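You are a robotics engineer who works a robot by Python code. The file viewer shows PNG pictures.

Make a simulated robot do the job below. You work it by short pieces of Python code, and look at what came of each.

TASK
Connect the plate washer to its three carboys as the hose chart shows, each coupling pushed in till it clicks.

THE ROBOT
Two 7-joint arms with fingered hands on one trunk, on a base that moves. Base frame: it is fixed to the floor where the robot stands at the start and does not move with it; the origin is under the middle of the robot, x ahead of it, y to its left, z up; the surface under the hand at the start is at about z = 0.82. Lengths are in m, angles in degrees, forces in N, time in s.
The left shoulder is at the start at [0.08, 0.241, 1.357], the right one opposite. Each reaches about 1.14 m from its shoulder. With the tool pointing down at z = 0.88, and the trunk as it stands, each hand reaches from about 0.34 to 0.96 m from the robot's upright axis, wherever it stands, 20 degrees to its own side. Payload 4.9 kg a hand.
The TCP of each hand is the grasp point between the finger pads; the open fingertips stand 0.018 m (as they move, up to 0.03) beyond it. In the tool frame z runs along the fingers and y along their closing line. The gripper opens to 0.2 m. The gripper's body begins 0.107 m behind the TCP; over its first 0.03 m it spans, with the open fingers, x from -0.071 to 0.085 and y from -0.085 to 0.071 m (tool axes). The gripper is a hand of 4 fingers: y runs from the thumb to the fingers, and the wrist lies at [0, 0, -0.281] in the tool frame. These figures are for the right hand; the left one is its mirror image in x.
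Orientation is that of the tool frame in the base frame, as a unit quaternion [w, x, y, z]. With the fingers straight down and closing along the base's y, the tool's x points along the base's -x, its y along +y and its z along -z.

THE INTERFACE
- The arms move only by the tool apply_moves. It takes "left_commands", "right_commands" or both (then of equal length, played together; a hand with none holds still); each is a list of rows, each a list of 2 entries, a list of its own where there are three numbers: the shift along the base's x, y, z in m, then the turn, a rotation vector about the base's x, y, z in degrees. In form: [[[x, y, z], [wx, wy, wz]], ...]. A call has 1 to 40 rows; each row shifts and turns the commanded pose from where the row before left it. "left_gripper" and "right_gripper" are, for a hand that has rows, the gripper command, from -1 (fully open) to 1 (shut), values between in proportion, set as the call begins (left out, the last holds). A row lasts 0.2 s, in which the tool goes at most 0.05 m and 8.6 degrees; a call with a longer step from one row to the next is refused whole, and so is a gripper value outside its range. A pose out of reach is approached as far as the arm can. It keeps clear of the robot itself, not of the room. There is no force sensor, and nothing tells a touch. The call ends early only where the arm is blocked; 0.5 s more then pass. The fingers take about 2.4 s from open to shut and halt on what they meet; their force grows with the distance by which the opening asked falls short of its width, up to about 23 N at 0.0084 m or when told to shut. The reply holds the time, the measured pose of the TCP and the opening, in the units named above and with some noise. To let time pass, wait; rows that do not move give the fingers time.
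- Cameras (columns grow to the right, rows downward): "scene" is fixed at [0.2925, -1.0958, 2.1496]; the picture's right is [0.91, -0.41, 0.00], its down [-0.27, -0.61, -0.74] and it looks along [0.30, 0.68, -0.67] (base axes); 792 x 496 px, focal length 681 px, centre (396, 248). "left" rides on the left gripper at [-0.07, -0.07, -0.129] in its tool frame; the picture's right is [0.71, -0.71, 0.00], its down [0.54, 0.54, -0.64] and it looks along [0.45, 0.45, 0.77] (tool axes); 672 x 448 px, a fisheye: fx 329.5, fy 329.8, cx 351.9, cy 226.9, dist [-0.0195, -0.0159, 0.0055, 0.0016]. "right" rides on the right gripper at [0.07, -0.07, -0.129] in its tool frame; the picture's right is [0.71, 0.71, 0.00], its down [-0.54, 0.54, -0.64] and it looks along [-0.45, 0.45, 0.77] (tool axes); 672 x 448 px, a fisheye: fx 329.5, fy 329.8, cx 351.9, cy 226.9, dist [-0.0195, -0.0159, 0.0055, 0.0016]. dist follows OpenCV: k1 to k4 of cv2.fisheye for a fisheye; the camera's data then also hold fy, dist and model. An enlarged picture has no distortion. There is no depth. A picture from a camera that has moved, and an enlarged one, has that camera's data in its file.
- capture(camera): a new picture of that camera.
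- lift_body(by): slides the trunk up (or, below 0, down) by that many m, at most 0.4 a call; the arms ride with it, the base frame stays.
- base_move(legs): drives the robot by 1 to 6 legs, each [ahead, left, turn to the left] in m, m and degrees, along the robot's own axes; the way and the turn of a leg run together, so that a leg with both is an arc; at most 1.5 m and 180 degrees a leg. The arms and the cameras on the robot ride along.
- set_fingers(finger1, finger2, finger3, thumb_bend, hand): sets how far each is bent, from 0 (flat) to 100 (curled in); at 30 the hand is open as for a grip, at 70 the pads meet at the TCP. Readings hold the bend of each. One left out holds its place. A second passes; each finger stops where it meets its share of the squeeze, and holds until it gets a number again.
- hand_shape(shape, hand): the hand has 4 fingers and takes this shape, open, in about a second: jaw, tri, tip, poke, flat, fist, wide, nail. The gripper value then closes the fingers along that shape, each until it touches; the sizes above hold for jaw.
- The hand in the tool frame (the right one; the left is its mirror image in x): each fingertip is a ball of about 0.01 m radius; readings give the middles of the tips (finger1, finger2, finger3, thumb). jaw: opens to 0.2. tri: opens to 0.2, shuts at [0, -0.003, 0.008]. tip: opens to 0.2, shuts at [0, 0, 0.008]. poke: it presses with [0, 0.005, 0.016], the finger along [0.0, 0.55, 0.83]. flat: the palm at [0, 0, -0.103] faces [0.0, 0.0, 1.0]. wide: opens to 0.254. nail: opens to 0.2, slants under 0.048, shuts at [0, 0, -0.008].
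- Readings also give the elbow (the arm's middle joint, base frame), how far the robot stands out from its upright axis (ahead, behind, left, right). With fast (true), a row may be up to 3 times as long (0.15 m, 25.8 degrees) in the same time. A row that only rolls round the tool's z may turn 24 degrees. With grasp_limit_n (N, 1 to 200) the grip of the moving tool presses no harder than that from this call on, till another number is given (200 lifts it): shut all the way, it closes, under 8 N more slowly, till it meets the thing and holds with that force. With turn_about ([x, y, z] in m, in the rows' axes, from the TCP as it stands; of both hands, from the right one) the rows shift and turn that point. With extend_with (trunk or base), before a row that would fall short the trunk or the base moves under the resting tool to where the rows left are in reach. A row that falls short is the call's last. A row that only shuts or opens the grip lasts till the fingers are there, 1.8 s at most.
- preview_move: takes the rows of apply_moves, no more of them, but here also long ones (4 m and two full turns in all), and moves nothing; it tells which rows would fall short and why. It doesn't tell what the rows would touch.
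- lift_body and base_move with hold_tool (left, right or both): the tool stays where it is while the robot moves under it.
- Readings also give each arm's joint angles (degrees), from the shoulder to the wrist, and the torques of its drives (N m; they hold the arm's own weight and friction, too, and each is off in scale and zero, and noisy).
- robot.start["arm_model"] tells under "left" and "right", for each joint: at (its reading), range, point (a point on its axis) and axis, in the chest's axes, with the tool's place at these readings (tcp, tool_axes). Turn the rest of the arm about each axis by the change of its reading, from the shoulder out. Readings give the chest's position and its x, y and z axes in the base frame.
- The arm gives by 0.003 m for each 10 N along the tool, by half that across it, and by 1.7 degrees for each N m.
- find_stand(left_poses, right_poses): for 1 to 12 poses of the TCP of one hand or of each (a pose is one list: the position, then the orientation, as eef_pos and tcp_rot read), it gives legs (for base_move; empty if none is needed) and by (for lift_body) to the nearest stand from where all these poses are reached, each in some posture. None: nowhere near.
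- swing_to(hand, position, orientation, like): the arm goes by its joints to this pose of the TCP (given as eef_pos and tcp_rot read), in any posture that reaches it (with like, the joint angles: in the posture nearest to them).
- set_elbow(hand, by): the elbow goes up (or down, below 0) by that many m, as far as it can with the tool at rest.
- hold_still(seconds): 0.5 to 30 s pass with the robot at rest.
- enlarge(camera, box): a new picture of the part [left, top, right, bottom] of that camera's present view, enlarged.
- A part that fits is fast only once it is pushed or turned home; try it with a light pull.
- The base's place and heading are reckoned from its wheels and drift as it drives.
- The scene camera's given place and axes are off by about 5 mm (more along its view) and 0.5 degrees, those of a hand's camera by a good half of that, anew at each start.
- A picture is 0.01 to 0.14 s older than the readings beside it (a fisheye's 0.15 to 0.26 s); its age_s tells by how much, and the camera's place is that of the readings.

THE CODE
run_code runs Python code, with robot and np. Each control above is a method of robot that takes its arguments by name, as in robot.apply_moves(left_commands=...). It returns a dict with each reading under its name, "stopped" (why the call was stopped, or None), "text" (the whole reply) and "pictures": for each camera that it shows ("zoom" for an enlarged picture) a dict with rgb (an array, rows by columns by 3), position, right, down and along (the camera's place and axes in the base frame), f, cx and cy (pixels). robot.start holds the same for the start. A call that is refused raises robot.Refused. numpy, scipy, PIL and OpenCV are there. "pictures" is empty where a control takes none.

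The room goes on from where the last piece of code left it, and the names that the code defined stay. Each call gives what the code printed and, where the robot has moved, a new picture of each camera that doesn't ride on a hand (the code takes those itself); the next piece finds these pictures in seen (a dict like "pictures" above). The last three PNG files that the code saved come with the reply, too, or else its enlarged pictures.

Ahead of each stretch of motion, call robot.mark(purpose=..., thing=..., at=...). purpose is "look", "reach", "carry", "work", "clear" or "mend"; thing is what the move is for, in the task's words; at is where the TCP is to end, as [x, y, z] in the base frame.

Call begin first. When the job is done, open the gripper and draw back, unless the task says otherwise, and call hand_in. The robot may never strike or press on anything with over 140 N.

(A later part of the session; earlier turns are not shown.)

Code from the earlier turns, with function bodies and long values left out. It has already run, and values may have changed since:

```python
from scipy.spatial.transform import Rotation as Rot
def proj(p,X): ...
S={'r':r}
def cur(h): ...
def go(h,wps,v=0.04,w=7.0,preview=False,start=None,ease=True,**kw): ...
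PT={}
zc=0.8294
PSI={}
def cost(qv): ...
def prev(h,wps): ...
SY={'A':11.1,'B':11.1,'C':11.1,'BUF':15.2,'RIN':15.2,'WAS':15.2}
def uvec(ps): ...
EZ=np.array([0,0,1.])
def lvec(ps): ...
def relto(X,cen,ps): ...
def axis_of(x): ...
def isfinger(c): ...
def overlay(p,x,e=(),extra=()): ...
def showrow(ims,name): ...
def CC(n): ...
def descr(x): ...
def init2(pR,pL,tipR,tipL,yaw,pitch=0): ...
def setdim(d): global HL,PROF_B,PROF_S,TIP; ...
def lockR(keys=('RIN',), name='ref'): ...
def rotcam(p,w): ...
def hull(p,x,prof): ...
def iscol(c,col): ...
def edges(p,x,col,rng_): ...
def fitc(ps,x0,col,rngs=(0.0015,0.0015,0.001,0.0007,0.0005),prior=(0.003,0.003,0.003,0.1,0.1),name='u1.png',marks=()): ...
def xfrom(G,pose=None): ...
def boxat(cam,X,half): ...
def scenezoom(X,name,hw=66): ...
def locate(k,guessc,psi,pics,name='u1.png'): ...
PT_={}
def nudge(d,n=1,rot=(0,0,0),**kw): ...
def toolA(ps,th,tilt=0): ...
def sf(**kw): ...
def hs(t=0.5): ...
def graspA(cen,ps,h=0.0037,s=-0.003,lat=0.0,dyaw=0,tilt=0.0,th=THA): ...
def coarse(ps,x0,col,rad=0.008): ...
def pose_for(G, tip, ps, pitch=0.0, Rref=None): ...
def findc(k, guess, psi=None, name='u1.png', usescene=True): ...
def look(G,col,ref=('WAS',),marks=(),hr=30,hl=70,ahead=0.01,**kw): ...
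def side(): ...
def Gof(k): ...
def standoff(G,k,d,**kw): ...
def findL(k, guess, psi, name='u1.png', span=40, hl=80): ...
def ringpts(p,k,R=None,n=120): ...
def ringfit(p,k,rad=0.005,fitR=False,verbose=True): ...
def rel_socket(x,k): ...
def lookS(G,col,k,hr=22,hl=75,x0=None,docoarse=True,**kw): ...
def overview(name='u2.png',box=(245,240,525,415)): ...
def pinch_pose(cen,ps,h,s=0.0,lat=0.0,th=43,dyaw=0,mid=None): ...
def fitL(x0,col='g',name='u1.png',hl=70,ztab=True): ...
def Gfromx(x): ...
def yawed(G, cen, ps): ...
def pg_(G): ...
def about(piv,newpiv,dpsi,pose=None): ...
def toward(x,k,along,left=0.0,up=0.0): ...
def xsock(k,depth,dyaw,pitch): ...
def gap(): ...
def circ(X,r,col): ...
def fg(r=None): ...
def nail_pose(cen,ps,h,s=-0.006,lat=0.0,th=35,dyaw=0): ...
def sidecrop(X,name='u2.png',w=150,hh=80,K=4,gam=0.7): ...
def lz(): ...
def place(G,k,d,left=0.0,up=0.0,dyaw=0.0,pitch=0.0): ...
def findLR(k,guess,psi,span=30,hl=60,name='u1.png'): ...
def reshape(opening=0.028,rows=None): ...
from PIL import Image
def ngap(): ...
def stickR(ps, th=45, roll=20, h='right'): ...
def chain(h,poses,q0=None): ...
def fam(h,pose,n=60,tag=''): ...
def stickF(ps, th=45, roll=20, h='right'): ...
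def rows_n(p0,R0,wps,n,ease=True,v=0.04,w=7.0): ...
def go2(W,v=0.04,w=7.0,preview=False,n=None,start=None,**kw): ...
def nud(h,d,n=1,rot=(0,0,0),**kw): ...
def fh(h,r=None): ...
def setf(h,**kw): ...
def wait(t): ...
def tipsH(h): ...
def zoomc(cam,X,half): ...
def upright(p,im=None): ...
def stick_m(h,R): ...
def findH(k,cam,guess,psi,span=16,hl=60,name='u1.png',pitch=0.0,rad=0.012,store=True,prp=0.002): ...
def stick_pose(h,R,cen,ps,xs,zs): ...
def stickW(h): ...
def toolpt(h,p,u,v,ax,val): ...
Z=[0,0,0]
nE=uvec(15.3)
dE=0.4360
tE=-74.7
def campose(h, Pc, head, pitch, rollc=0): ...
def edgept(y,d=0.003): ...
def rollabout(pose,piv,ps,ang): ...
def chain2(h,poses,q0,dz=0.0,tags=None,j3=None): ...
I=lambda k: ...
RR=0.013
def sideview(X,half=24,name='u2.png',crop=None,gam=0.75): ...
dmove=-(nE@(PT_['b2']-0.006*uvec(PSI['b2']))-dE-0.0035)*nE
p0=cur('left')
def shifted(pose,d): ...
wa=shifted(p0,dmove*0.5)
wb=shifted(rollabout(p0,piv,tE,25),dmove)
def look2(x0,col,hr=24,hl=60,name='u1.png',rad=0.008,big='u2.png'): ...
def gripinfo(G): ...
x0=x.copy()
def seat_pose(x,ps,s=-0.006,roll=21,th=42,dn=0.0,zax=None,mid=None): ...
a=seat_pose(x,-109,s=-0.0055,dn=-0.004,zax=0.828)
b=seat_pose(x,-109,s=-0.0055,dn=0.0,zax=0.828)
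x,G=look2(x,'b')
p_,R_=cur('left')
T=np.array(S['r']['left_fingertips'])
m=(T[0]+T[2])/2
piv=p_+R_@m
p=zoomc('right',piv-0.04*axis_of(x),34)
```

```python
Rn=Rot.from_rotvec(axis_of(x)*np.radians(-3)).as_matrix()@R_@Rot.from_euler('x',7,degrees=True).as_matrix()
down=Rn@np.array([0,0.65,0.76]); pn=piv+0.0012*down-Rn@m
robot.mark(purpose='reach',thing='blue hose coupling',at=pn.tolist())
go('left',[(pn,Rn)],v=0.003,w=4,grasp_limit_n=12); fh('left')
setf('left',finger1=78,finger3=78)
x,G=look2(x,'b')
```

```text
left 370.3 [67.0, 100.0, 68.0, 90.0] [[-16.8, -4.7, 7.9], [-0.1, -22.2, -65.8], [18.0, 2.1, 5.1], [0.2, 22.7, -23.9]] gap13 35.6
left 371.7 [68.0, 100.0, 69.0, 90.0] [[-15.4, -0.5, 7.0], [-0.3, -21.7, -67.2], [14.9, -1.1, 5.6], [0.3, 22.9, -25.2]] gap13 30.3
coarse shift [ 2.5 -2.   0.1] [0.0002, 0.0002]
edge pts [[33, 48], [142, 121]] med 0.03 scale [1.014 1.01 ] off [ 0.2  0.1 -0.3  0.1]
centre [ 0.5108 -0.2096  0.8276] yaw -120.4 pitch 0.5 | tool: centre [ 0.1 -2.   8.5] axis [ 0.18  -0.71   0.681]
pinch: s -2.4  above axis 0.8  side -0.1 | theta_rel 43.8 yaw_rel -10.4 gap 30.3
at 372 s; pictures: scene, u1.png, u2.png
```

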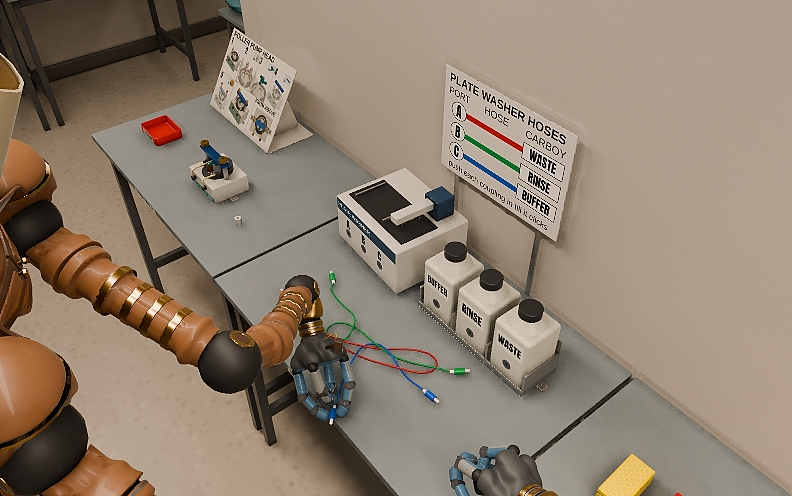

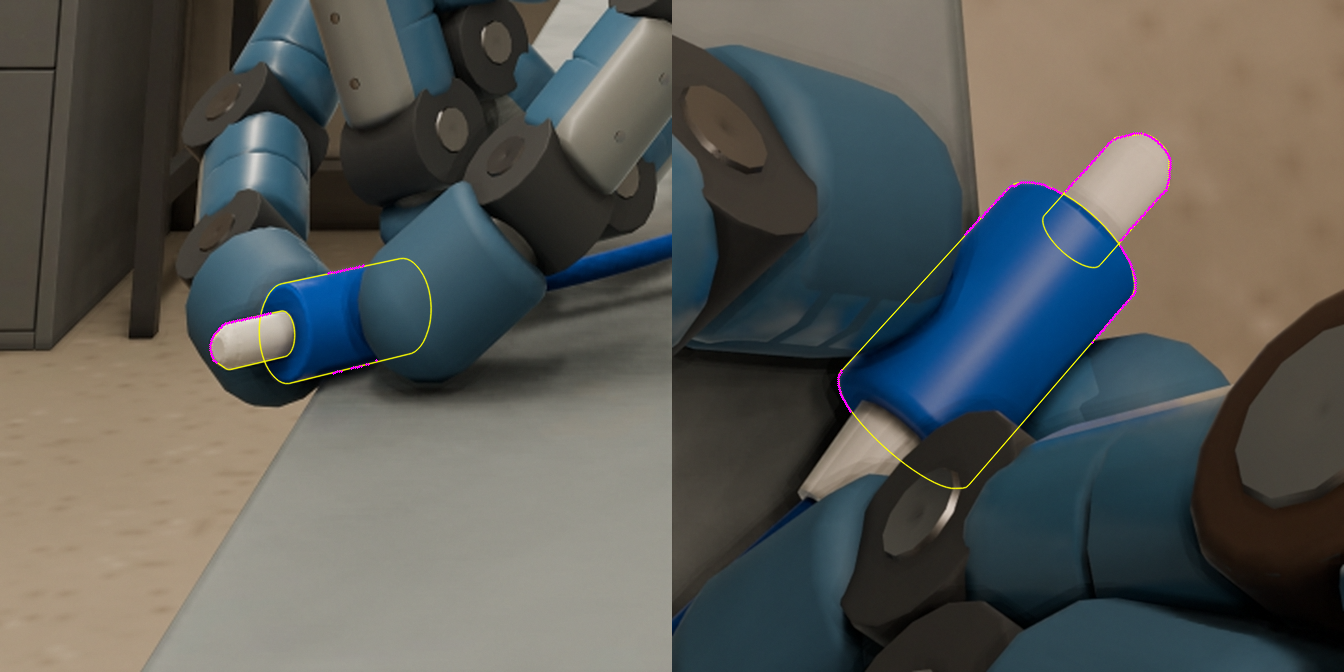

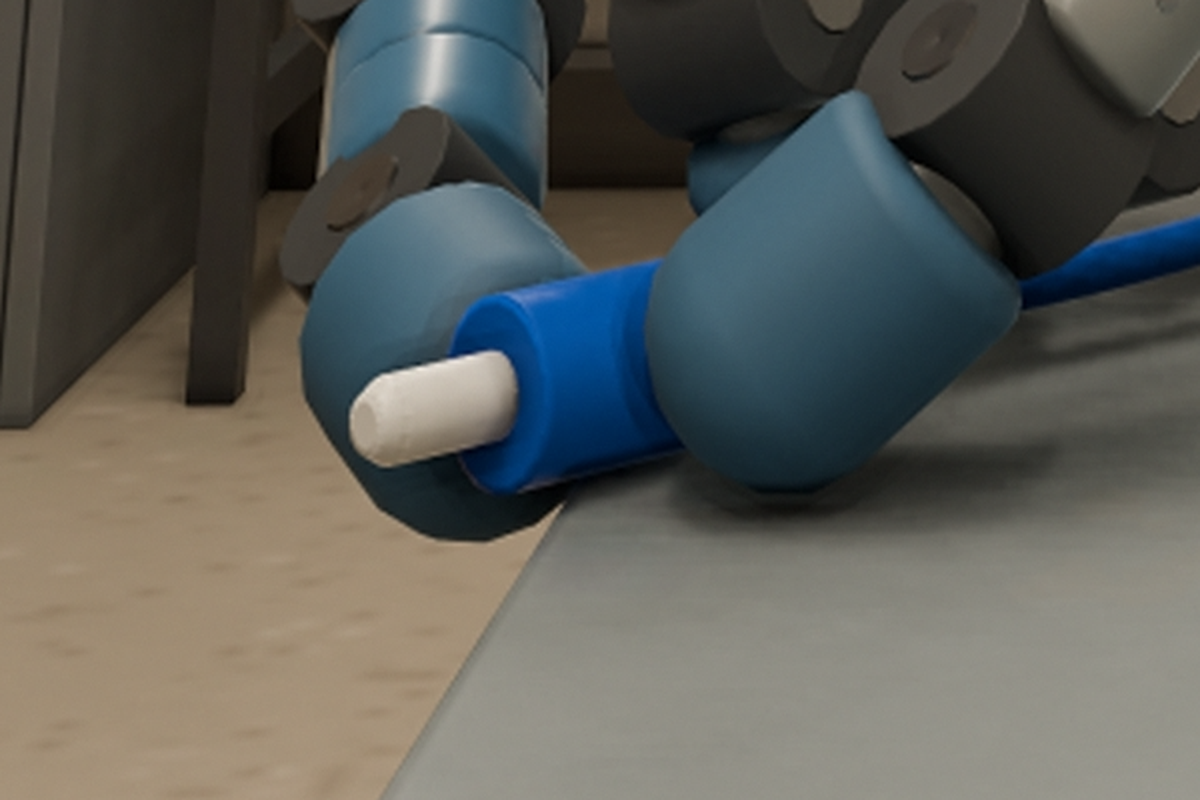

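```python
def held_pose(G,cen,ps,roll=0.0):
    th=np.degrees(np.arctan2(G[1][2],-G[1][1]))
    p,R=pose_for(G,np.array(cen)+TIP*uvec(ps),ps,Rref=toolA(ps,th))
    return rollabout((p,R),np.array(cen),ps,roll) if roll else (p,R)
def standoff2(G,k,d,left=0.0,up=0.0):
    return held_pose(G,PT[k]+(d-TIP)*uvec(SY[k])+left*lvec(SY[k])+up*EZ,SY[k])
def lookK(G,col,k,hr=22,hl=55,x0=None,docoarse=True,name='u1.png',rad=0.008):
    x0=xfrom(G) if x0 is None else x0; X=(x0[:3]+PT[k])/2
    pr=zoomc('right',X,hr if k in 'ABC' else 30); pl=zoomc('left',X,hl); ps=[]
    for n,p in (('r',pr),('l',pl)):
        ps.append(ringfit(p,k,rad=0.007)[0])
    S['ps']=ps
    x=fitc(ps,coarse(ps,x0,col,rad=rad) if docoarse else x0,col,marks=[PT[k]]+[PT[k]+RR*v for v in (EZ,-EZ,lvec(SY[k]),-lvec(SY[k]))],name=name)
    G=descr(x); gripinfo(G); rel_socket(x,k); return x,G
p_,R_=cur('left'); c=x[:3]
wps=[(p_+np.array([0.001,0,0.015]),R_),held_pose(G,(0.545,-0.15,0.885),-92),held_pose(G,(0.62,0.02,0.895),-35),held_pose(G,(0.70,0.135,0.88),5),standoff2(G,'C',-0.014)]
prev('left',wps)
robot.mark(purpose='carry',thing='blue hose coupling to port C',at=wps[-1][0].tolist())
go('left',wps,v=0.03,w=7); fh('left')
x,G=lookK(G,'b','C')
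```

```text
every row is in reach
left fingertips at the last pose, as now bent (base frame): [[0.732, 0.164, 0.875], [0.704, 0.136, 0.944], [0.742, 0.135, 0.877], [0.701, 0.135, 0.882]]
left 376.8 [68.0, 100.0, 69.0, 90.0] [[-15.5, 2.2, 7.6], [-0.1, -21.7, -68.3], [14.8, -2.3, 4.8], [0.3, 22.9, -25.2]] gap13 30.8
ring C shift mm [ 2.3 -2.6] scale% 0.1 score 0.97
ring C shift mm [-3.5 -4.1] scale% 0.5 score 0.84
coarse shift [ 2.9 -2.9  0.3] [0.0001, 0.0001]
edge pts [[13, 11], [165, 140]] med 0.03 scale [0.97  0.998] off [-0.6  0.4 -0.6  0.4]
centre [0.7406 0.1454 0.8753] yaw 24.3 pitch 10.2 | tool: centre [ 5.1 -2.3  9.7] axis [-0.052 -0.829  0.558]
pinch: s -3.5  above axis 1.6  side 5.6 | theta_rel 33.9 yaw_rel 3.0 gap 30.8
TIP vs C along -15.3 left 2.2 up 3.3 | dyaw 13.2 pitch 10.2
at 378 s; pictures: scene, u1.png
```

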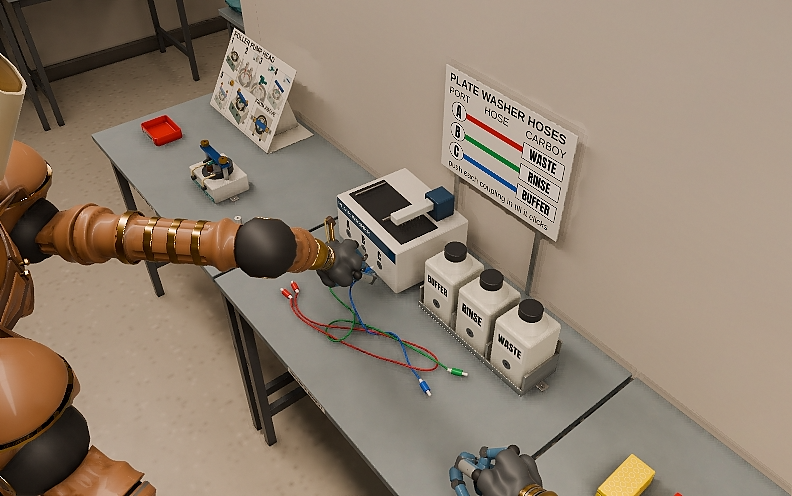

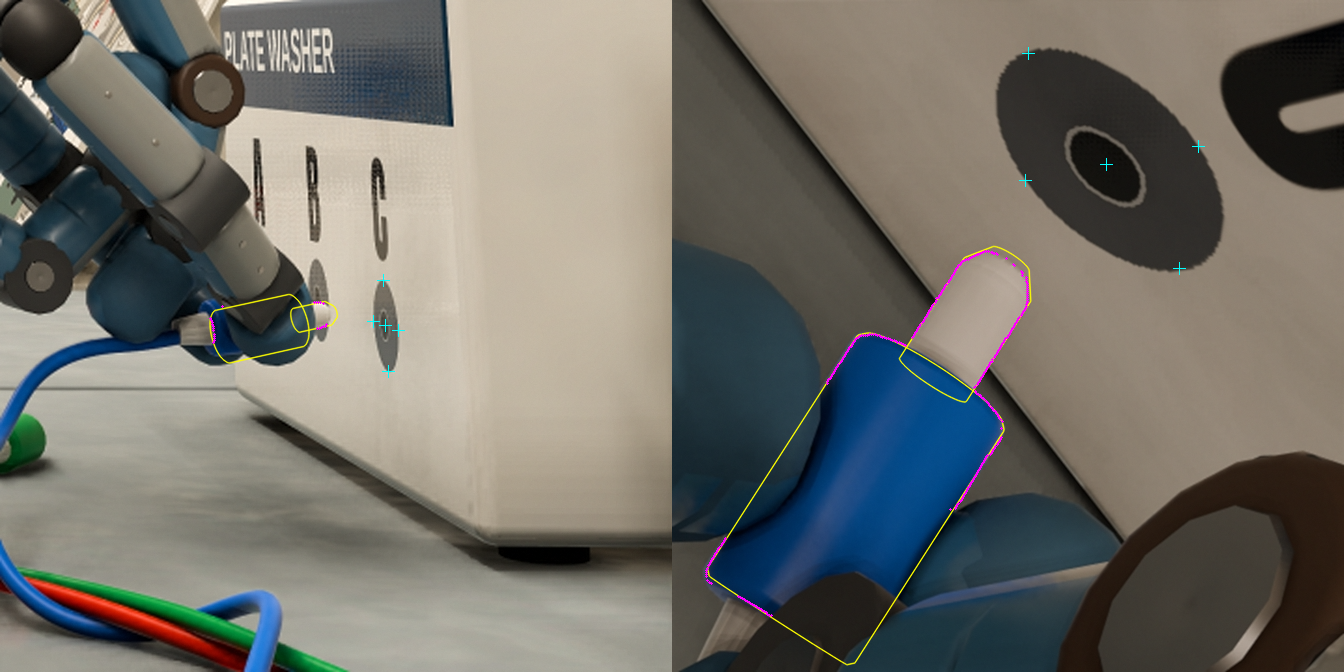

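```python
def adjust(x,k,along,left=0.0,up=0.0,dyaw=None,dpitch=0.0):
    # hand pose that brings the measured tip to the given place, turning about the tip
    tip=x[:3]+TIP*axis_of(x); d=toward(x,k,along,left,up); p_,R_=cur('left')
    dy=(SY[k]-np.degrees(x[3])) if dyaw is None else dyaw
    Q=Rot.from_rotvec(-lvec(SY[k])*np.radians(dpitch)).as_matrix()@Rot.from_rotvec([0,0,np.radians(dy)]).as_matrix()
    a=Q@axis_of(x); xn=np.r_[tip+d-TIP*a,np.arctan2(a[1],a[0]),np.arcsin(a[2])]
    return (tip+d+Q@(p_-tip),Q@R_),xn
pose,xn=adjust(x,'C',-0.007,dyaw=-12)
robot.mark(purpose='carry',thing='blue hose coupling to port C',at=pose[0].tolist())
go('left',[pose],v=0.004,w=4); fh('left')
xn[4]=np.radians(6)
x,G=lookK(G,'b','C',x0=xn,hl=50)
a=upright(S['ps'][0])[216:456,156:516]; Image.fromarray(a).resize((1440,960),Image.LANCZOS).save('u2.png')
```

```text
left 379.1 [68.0, 100.0, 69.0, 91.0] [[-15.5, 2.2, 7.6], [-0.1, -21.7, -68.3], [14.8, -2.3, 4.8], [0.3, 22.9, -25.2]] gap13 30.8
ring C shift mm [ 2.3 -2.4] scale% -0.1 score 0.93
ring C shift mm [-4.3 -3.7] scale% 1.3 score 0.75
coarse shift [0.4 1.3 1. ] [0.0, 0.0]
edge pts [[7, 24], [167, 105]] med 0.04 scale [0.988 0.99 ] off [ 0.1  0.   0.1 -0.1]
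centre [0.7472 0.1512 0.8726] yaw 11.3 pitch 6.7 | tool: centre [ 4.  -1.9  7.6] axis [-0.032 -0.794  0.607]
pinch: s -2.2  above axis 0.0  side 4.4 | theta_rel 37.4 yaw_rel 1.8 gap 30.8
TIP vs C along -6.9 left 0.9 up -1.0 | dyaw 0.2 pitch 6.7
at 380 s; pictures: scene, u1.png, u2.png
```

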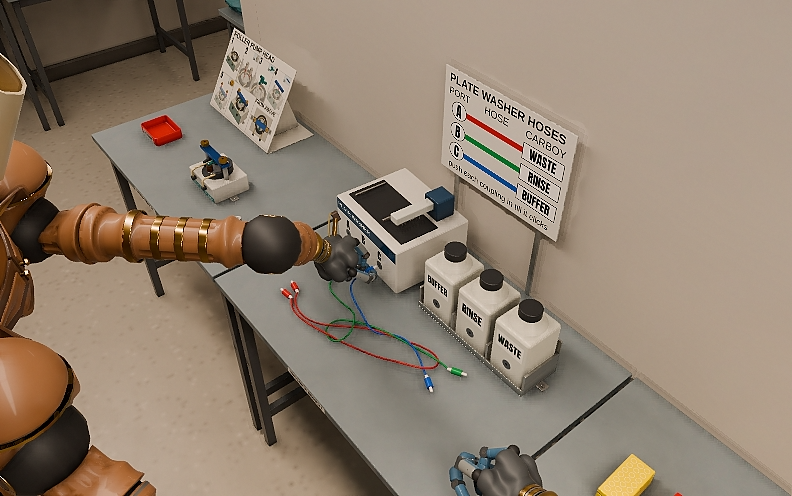

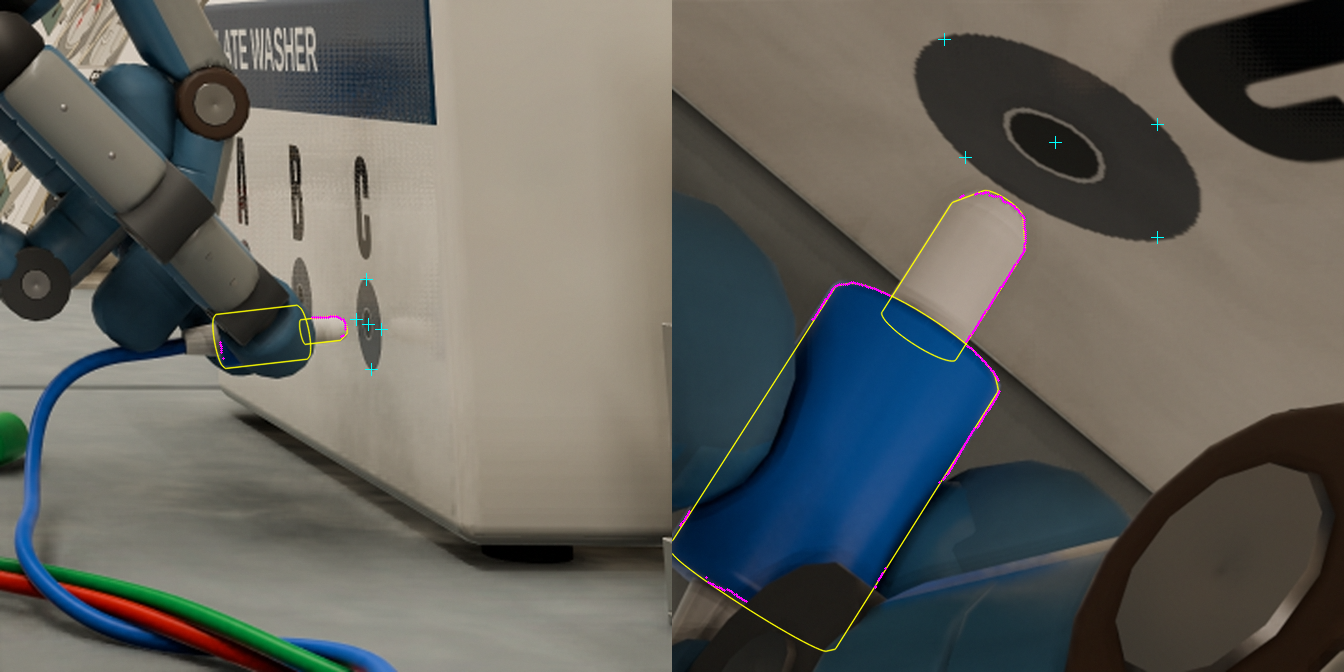

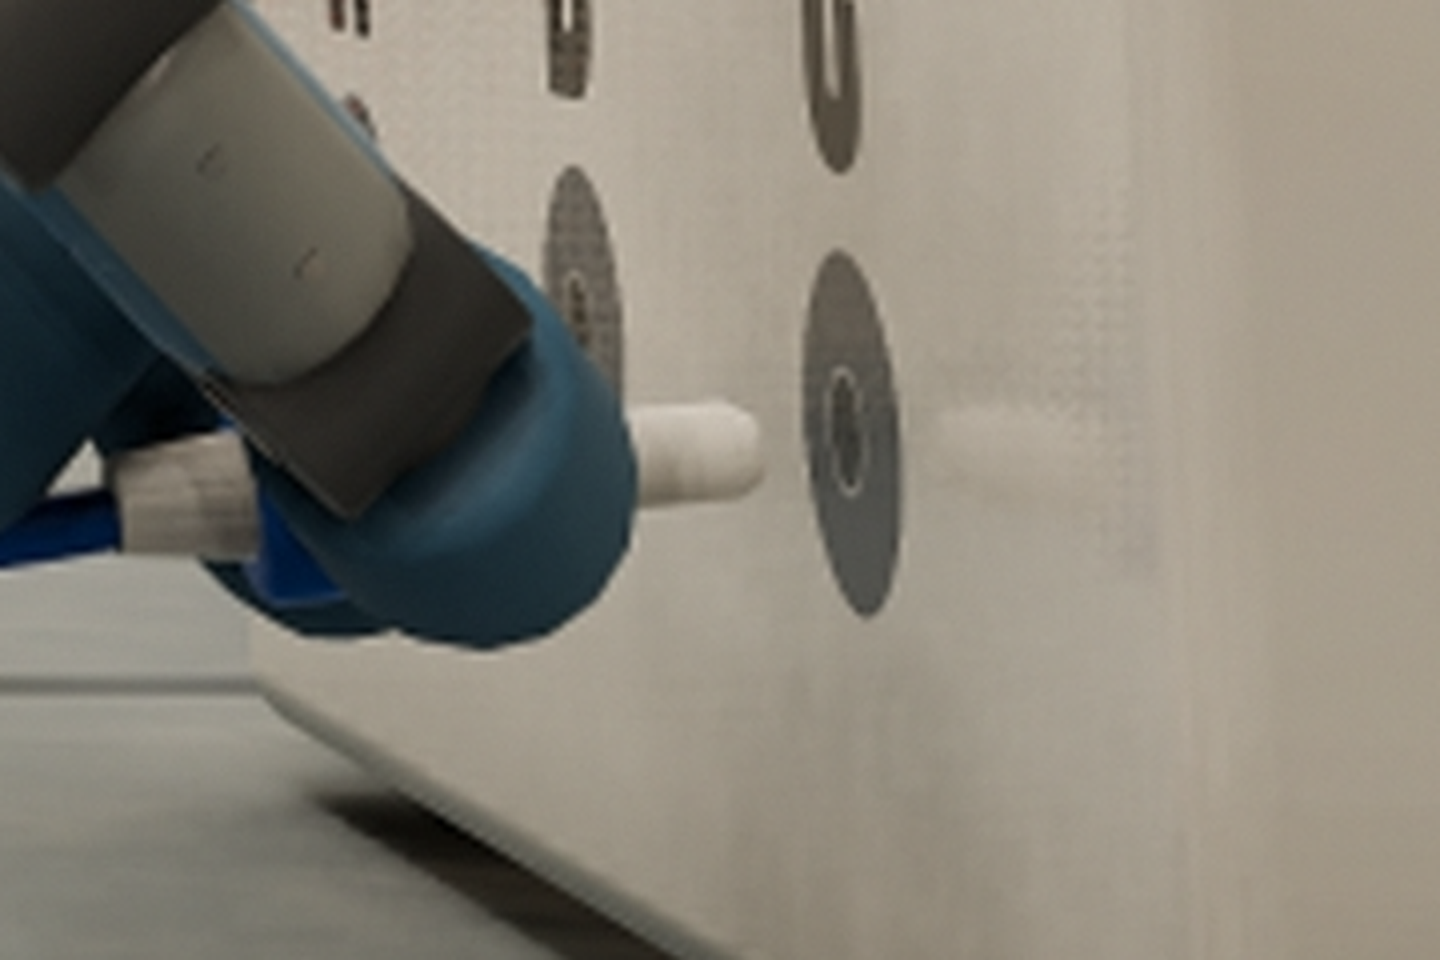

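```python
pr=S['ps'][0]
def up_uv(p,X):
    a,b=proj(p,X); return np.array([671-a,671-b])
A_=(up_uv(pr,PT['C'])-[156,216])*4; B_=(up_uv(pr,PT['C']-0.05*uvec(SY['C']))-[156,216])*4; print(A_,B_,np.degrees(np.arctan2(B_[1]-A_[1],A_[0]-B_[0])))
d0=toward(x,'C',-0.001); d1=0.004*uvec(SY['C'])
robot.mark(purpose='work',thing='blue hose coupling into port C',at=(cur('left')[0]+d0+d1).tolist())
p0=cur('left')[0]
S['r']=robot.apply_moves(left_commands=[[(d0*0.6).tolist(),Z],[(d0*0.4).tolist(),Z],[(d1*0.5).tolist(),Z],[(d1*0.5).tolist(),Z]]); fh('left'); print('moved',relto(cur('left')[0],p0,SY['C']))
xn=x.copy(); xn[:3]+=d0+d1
def sidebig(name='u2.png',w=180,hh=120):
    a=upright(S['ps'][0])[336-hh:336+hh,336-w:336+w]; Image.fromarray(a).resize((w*8,hh*8),Image.LANCZOS).save(name)
x,G=lookK(G,'b','C',x0=xn,hl=50); sidebig()
```

```text
[849.8031 431.9195] [181.1434 424.7903] -0.6108649266664113
left 380.9 [68.0, 100.0, 69.0, 90.0] [[-15.5, 2.2, 7.6], [-0.1, -21.7, -68.3], [14.8, -2.3, 4.8], [0.3, 22.9, -25.2]] gap13 30.8
moved [[10.1 -1.   2.5]]
ring C shift mm [ 2.3 -2.6] scale% 0.2 score 0.84
ring C shift mm [-3.3 -2.3] scale% 1.1 score 0.67
coarse shift [ 0.3 -0.5 -0.1] [0.0003, 0.0003]
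edge pts [[11, 12], [202, 84]] med 0.02 scale [0.982 1.004] off [-0.4  0.2 -0.3  0.3]
centre [0.7575 0.1516 0.8729] yaw 12.7 pitch 9.7 | tool: centre [ 4.6 -0.5  9.3] axis [-0.054 -0.826  0.561]
pinch: s -1.8  above axis 2.3  side 5.1 | theta_rel 34.2 yaw_rel 3.1 gap 30.8
TIP vs C along 3.1 left -0.0 up 0.7 | dyaw 1.6 pitch 9.7
at 381 s; pictures: scene, u1.png, u2.png
```

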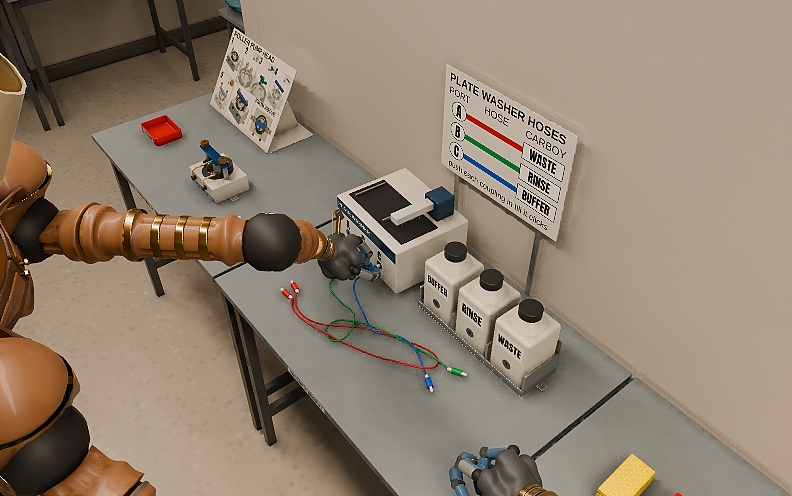

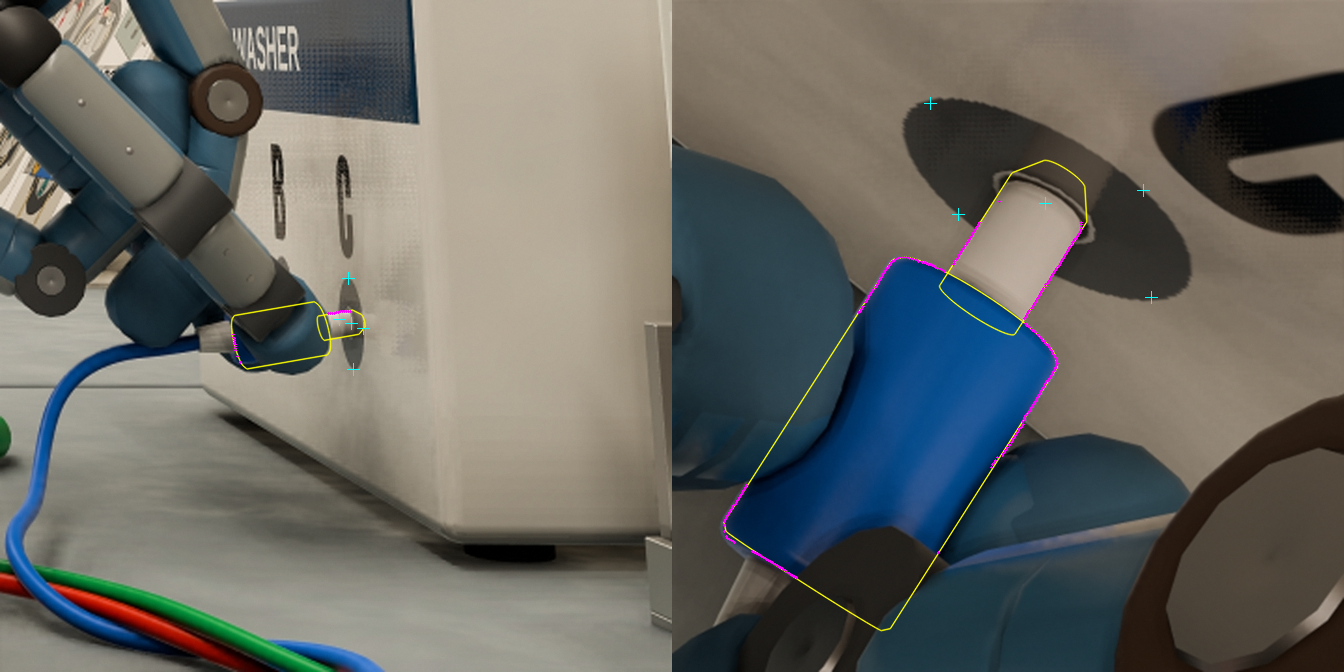

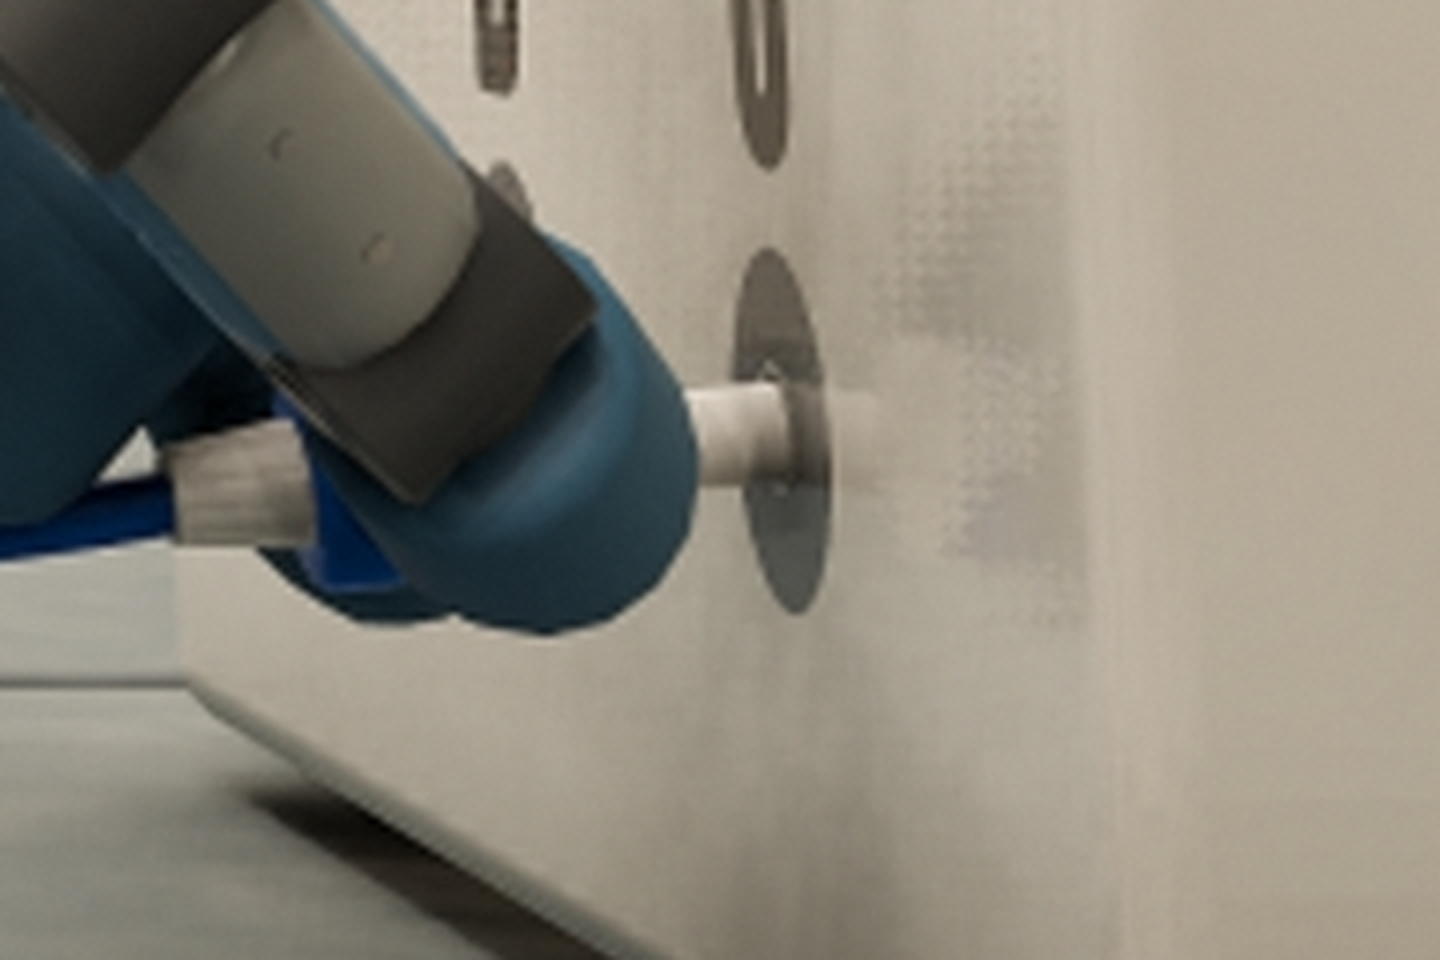

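```python
tip=x[:3]+TIP*axis_of(x); p_,R_=cur('left'); u=uvec(SY['C'])
Q=Rot.from_rotvec(lvec(SY['C'])*np.radians(5.5)).as_matrix()@Rot.from_rotvec([0,0,np.radians(-1)]).as_matrix()
w1=(tip+Q@(p_-tip)+0.001*u-0.0004*EZ,Q@R_); w2=(w1[0]+0.005*u,w1[1])
robot.mark(purpose='work',thing='blue hose coupling into port C',at=w2[0].tolist())
p0=p_; tq0=np.array(S['r']['left_joint torques'])
go('left',[w1,w2],v=0.002,w=3,ease=False,grasp_limit_n=18); fh('left'); print('moved',relto(cur('left')[0],p0,SY['C']),np.array(S['r']['left_joint torques'])-tq0)
xn=xsock('C',0.008,0,2)
x,G=lookK(G,'b','C',x0=xn,hl=50); sidebig()
```

```text
left 382.4 [68.0, 100.0, 69.0, 91.0] [[-15.3, 2.5, 6.9], [-0.1, -21.7, -68.3], [15.3, -0.1, 5.3], [0.3, 22.9, -25.2]] gap13 30.8
moved [[7.3 0.7 1.8]] [-0.38  0.99 -0.16 -1.42  0.06  0.31  0.09]
ring C shift mm [ 2.3 -2.4] scale% 0.2 score 0.7
ring C shift mm [-2.4 -4. ] scale% 2.4 score 0.5
coarse shift [-3.  -0.6 -1.2] [0.0003, 0.0003]
edge pts [[20, 7], [153, 77]] med 0.04 scale [0.983 1.006] off [-0.4  0.2 -0.4  0.3]
centre [0.7587 0.1529 0.8741] yaw 10.2 pitch 6.1 | tool: centre [4.4 3.6 6. ] axis [-0.032 -0.843  0.537]
pinch: s 2.2  above axis 1.2  side 4.4 | theta_rel 32.5 yaw_rel 1.8 gap 30.8
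TIP vs C along 4.7 left -0.2 up 0.3 | dyaw -0.9 pitch 6.1
at 382 s; pictures: scene, u1.png, u2.png
```

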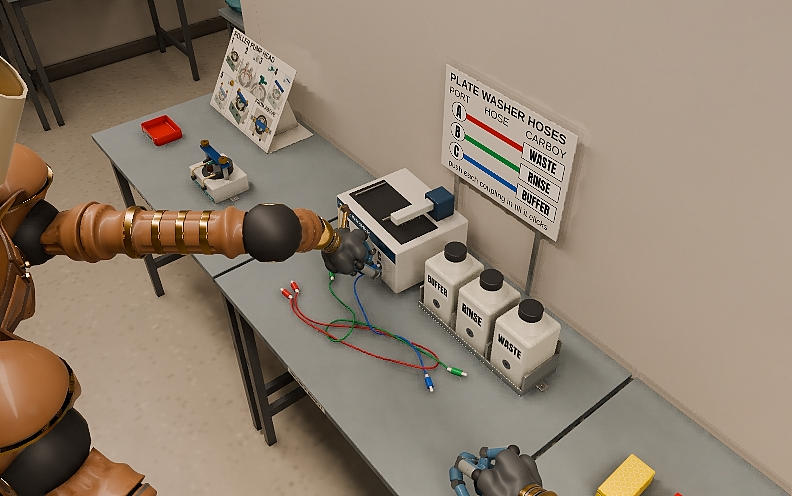

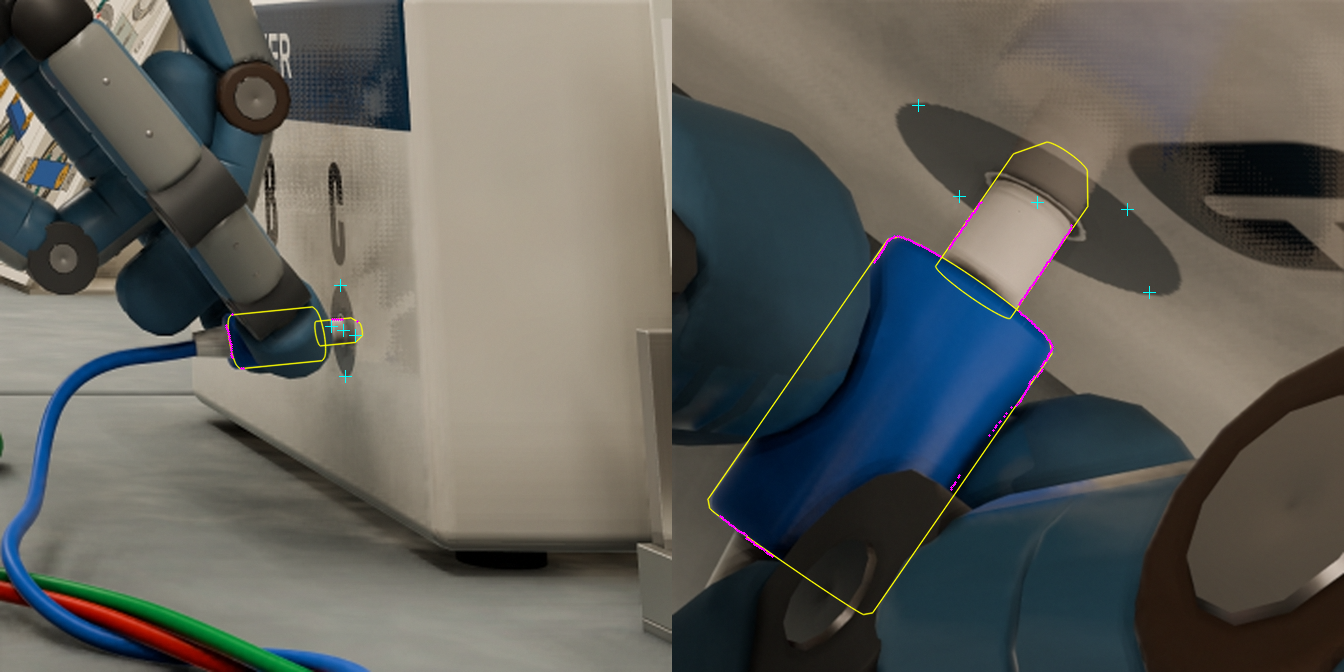

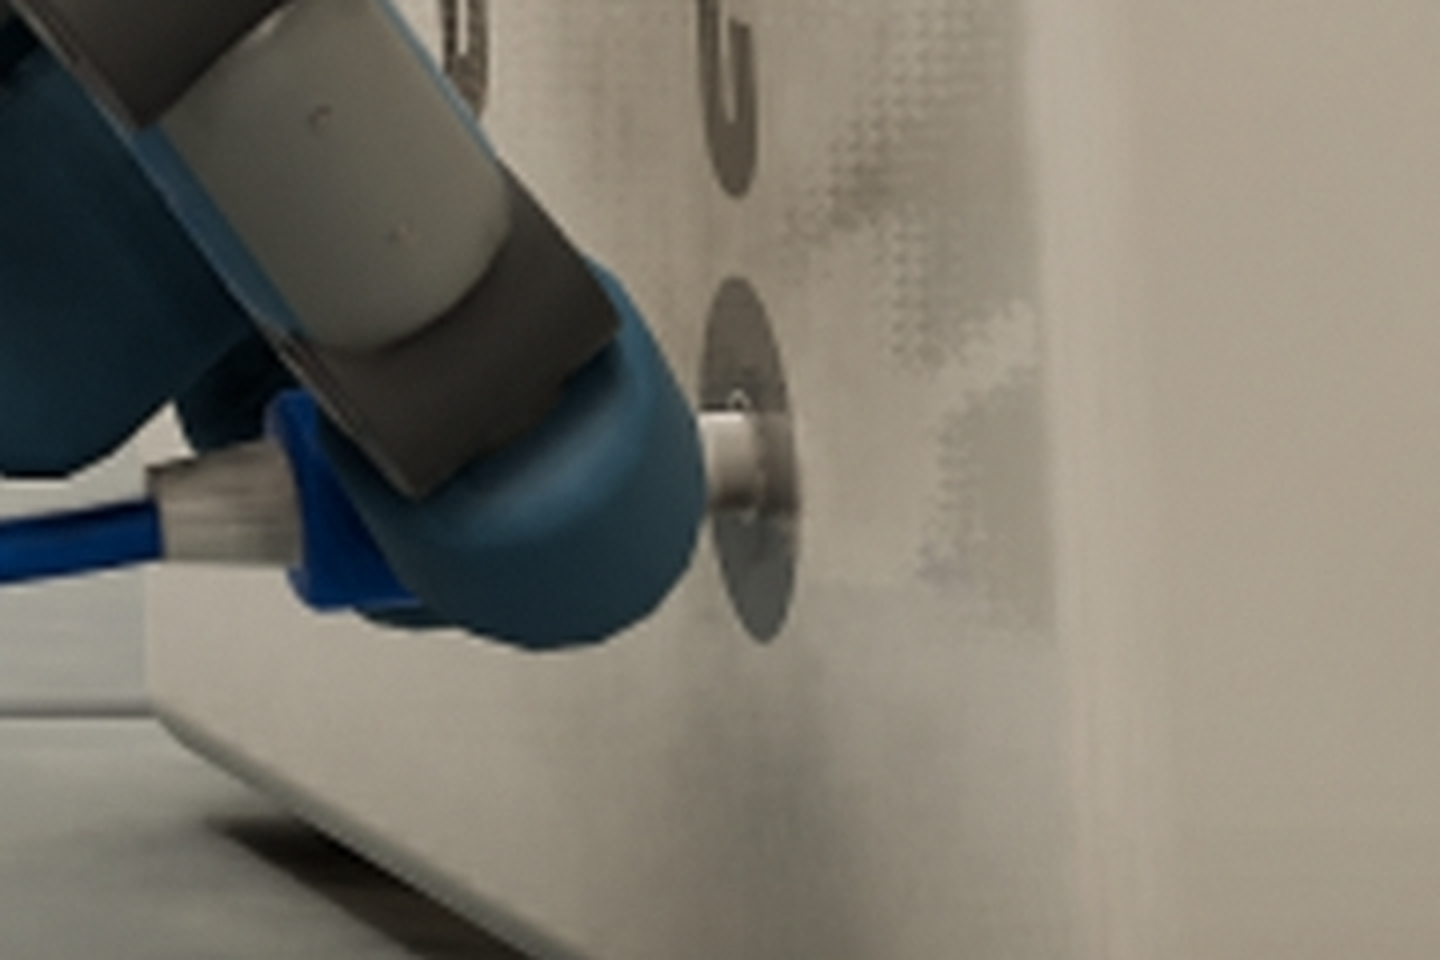

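```python
p0=cur('left')[0]
fh('left',nud('left',0.003*EZ-0.0005*u,2,grasp_limit_n=200))
setf('left',finger1=90,finger3=90); print('moved',relto(cur('left')[0],p0,SY['C']))
x,G=lookK(G,'b','C',x0=xsock('C',0.0047,0,2),hl=50); sidebig()
```

```text
left 383.2 [68.0, 100.0, 69.0, 90.0] [[-15.3, 2.5, 6.9], [-0.1, -21.7, -68.3], [15.3, -0.1, 5.3], [0.3, 22.9, -25.2]] gap13 30.8
left 384.6 [69.0, 100.0, 70.0, 91.0] [[-14.8, 2.1, 6.6], [-0.1, -21.7, -68.3], [14.2, 0.0, 4.6], [-0.9, 22.7, -26.0]] gap13 29.1
moved [[-0.2  0.2  1.5]]
ring C shift mm [ 2.4 -2.5] scale% 0.0 score 0.7
ring C shift mm [-3.1 -2.7] scale% 1.5 score 0.59
coarse shift [ 0.4 -0.3  1.9] [0.0006, 0.0006]
edge pts [[24, 4], [102, 48]] med 0.03 scale [0.977 0.998] off [-0.4  0.2 -0.4  0.3]
centre [0.7589 0.1523 0.8764] yaw 11.2 pitch 0.6 | tool: centre [5.2 2.9 5.6] axis [-0.047 -0.786  0.616]
pinch: s 1.7  above axis 1.1  side 5.4 | theta_rel 38.1 yaw_rel 2.7 gap 29.1
TIP vs C along 4.9 left -0.3 up 0.1 | dyaw 0.1 pitch 0.6
at 385 s; pictures: scene, u1.png, u2.png
```

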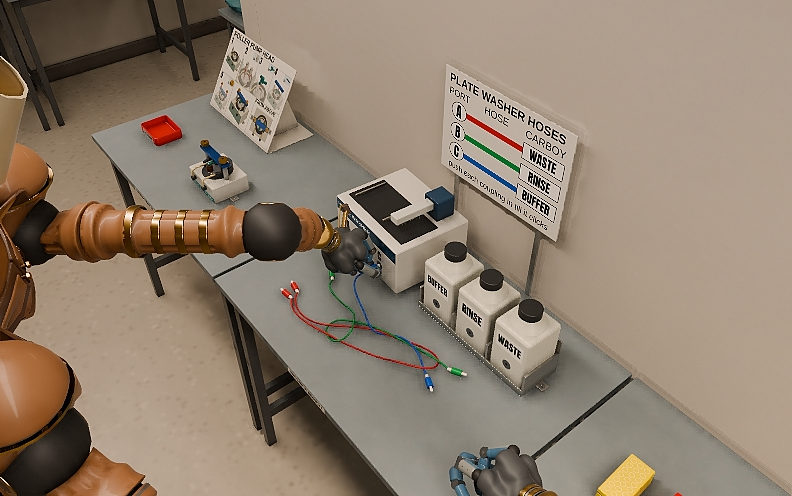

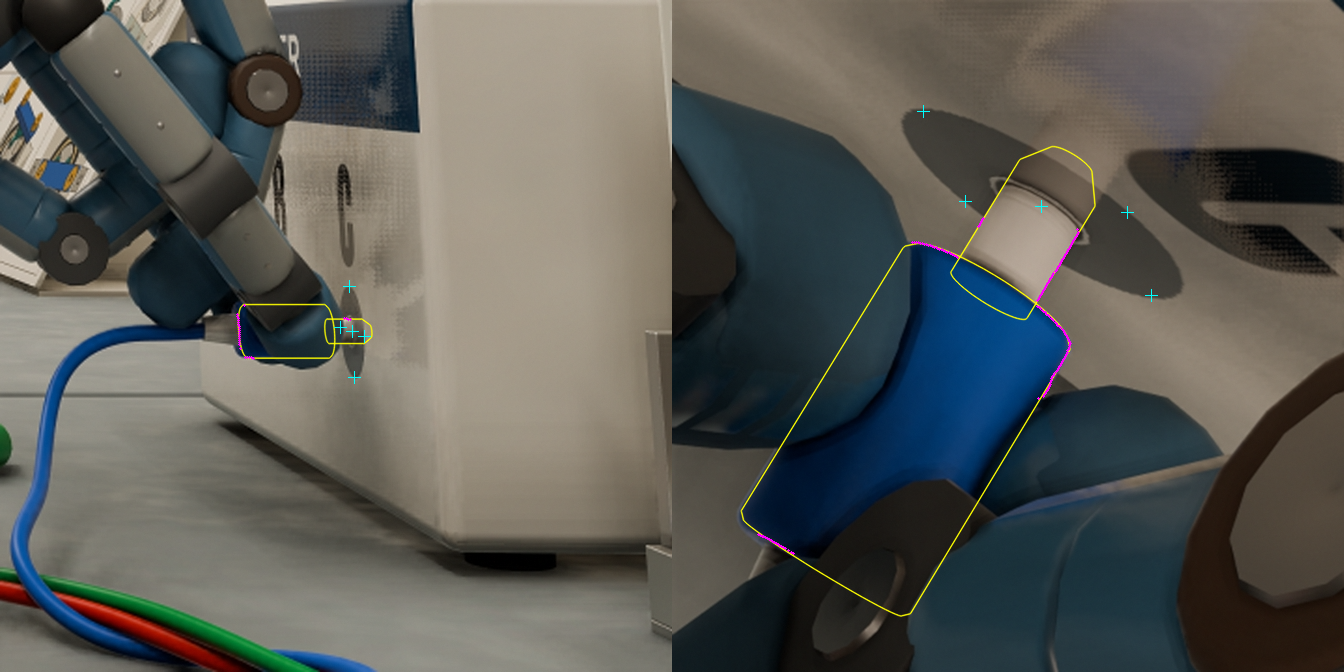

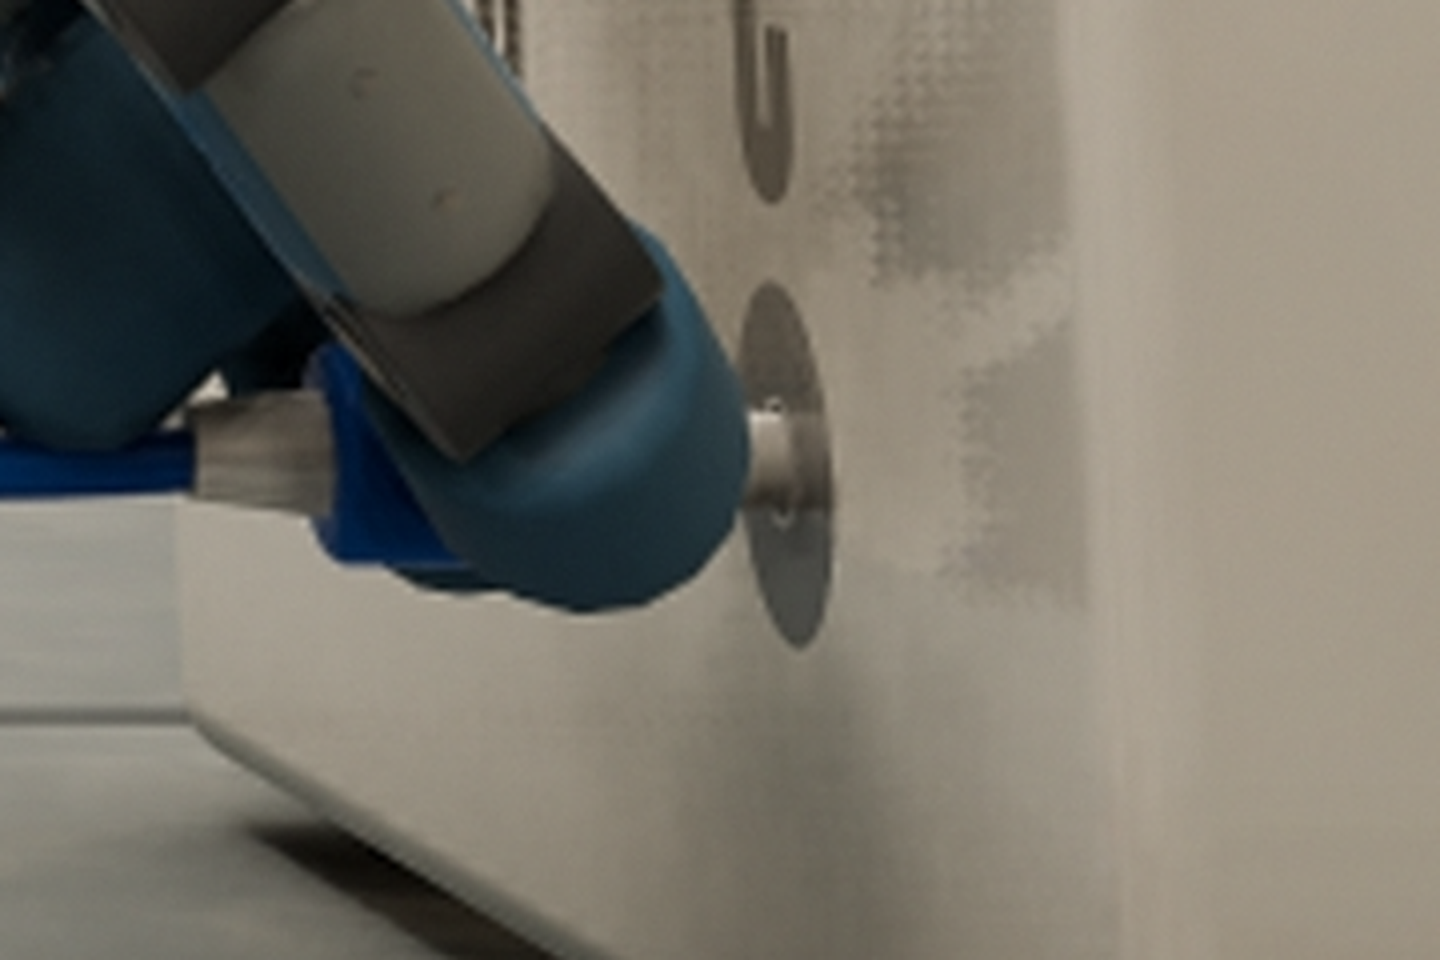

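```python
p0=cur('left')[0]; tq0=np.array(S['r']['left_joint torques'])
robot.mark(purpose='work',thing='blue hose coupling into port C',at=(p0+0.0065*u).tolist())
fh('left',nud('left',0.0065*u,3)); print('moved',relto(cur('left')[0],p0,SY['C']),np.array(S['r']['left_joint torques'])-tq0)
x,G=lookK(G,'b','C',x0=xsock('C',0.008,0,0),hl=50); sidebig()
```

```text
left 385.6 [69.0, 100.0, 70.0, 90.0] [[-15.3, 4.3, 7.7], [0.7, -22.7, -69.3], [13.9, 0.4, 3.8], [0.0, 22.5, -25.3]] gap13 29.7
moved [[4.4 0.9 0.7]] [ 0.93  1.54 -1.27 -2.15  0.62  0.07  0.01]
ring C shift mm [ 2.2 -2.5] scale% 0.2 score 0.57
ring C shift mm [-3.9 -3.3] scale% 0.7 score 0.46
coarse shift [0.  0.2 0.5] [0.0003, 0.0003]
edge pts [[22, 0], [95, 36]] med 0.04 scale [0.978 0.995] off [-0.5  0.2 -0.4  0.3]
centre [0.7615 0.1532 0.8764] yaw 10.2 pitch 1.0 | tool: centre [5.7 4.6 5.1] axis [-0.032 -0.793  0.608]
pinch: s 2.4  above axis 0.9  side 6.4 | theta_rel 37.5 yaw_rel 1.8 gap 29.7
TIP vs C along 7.7 left -0.3 up 0.3 | dyaw -0.9 pitch 1.0
at 386 s; pictures: scene, u1.png, u2.png
```

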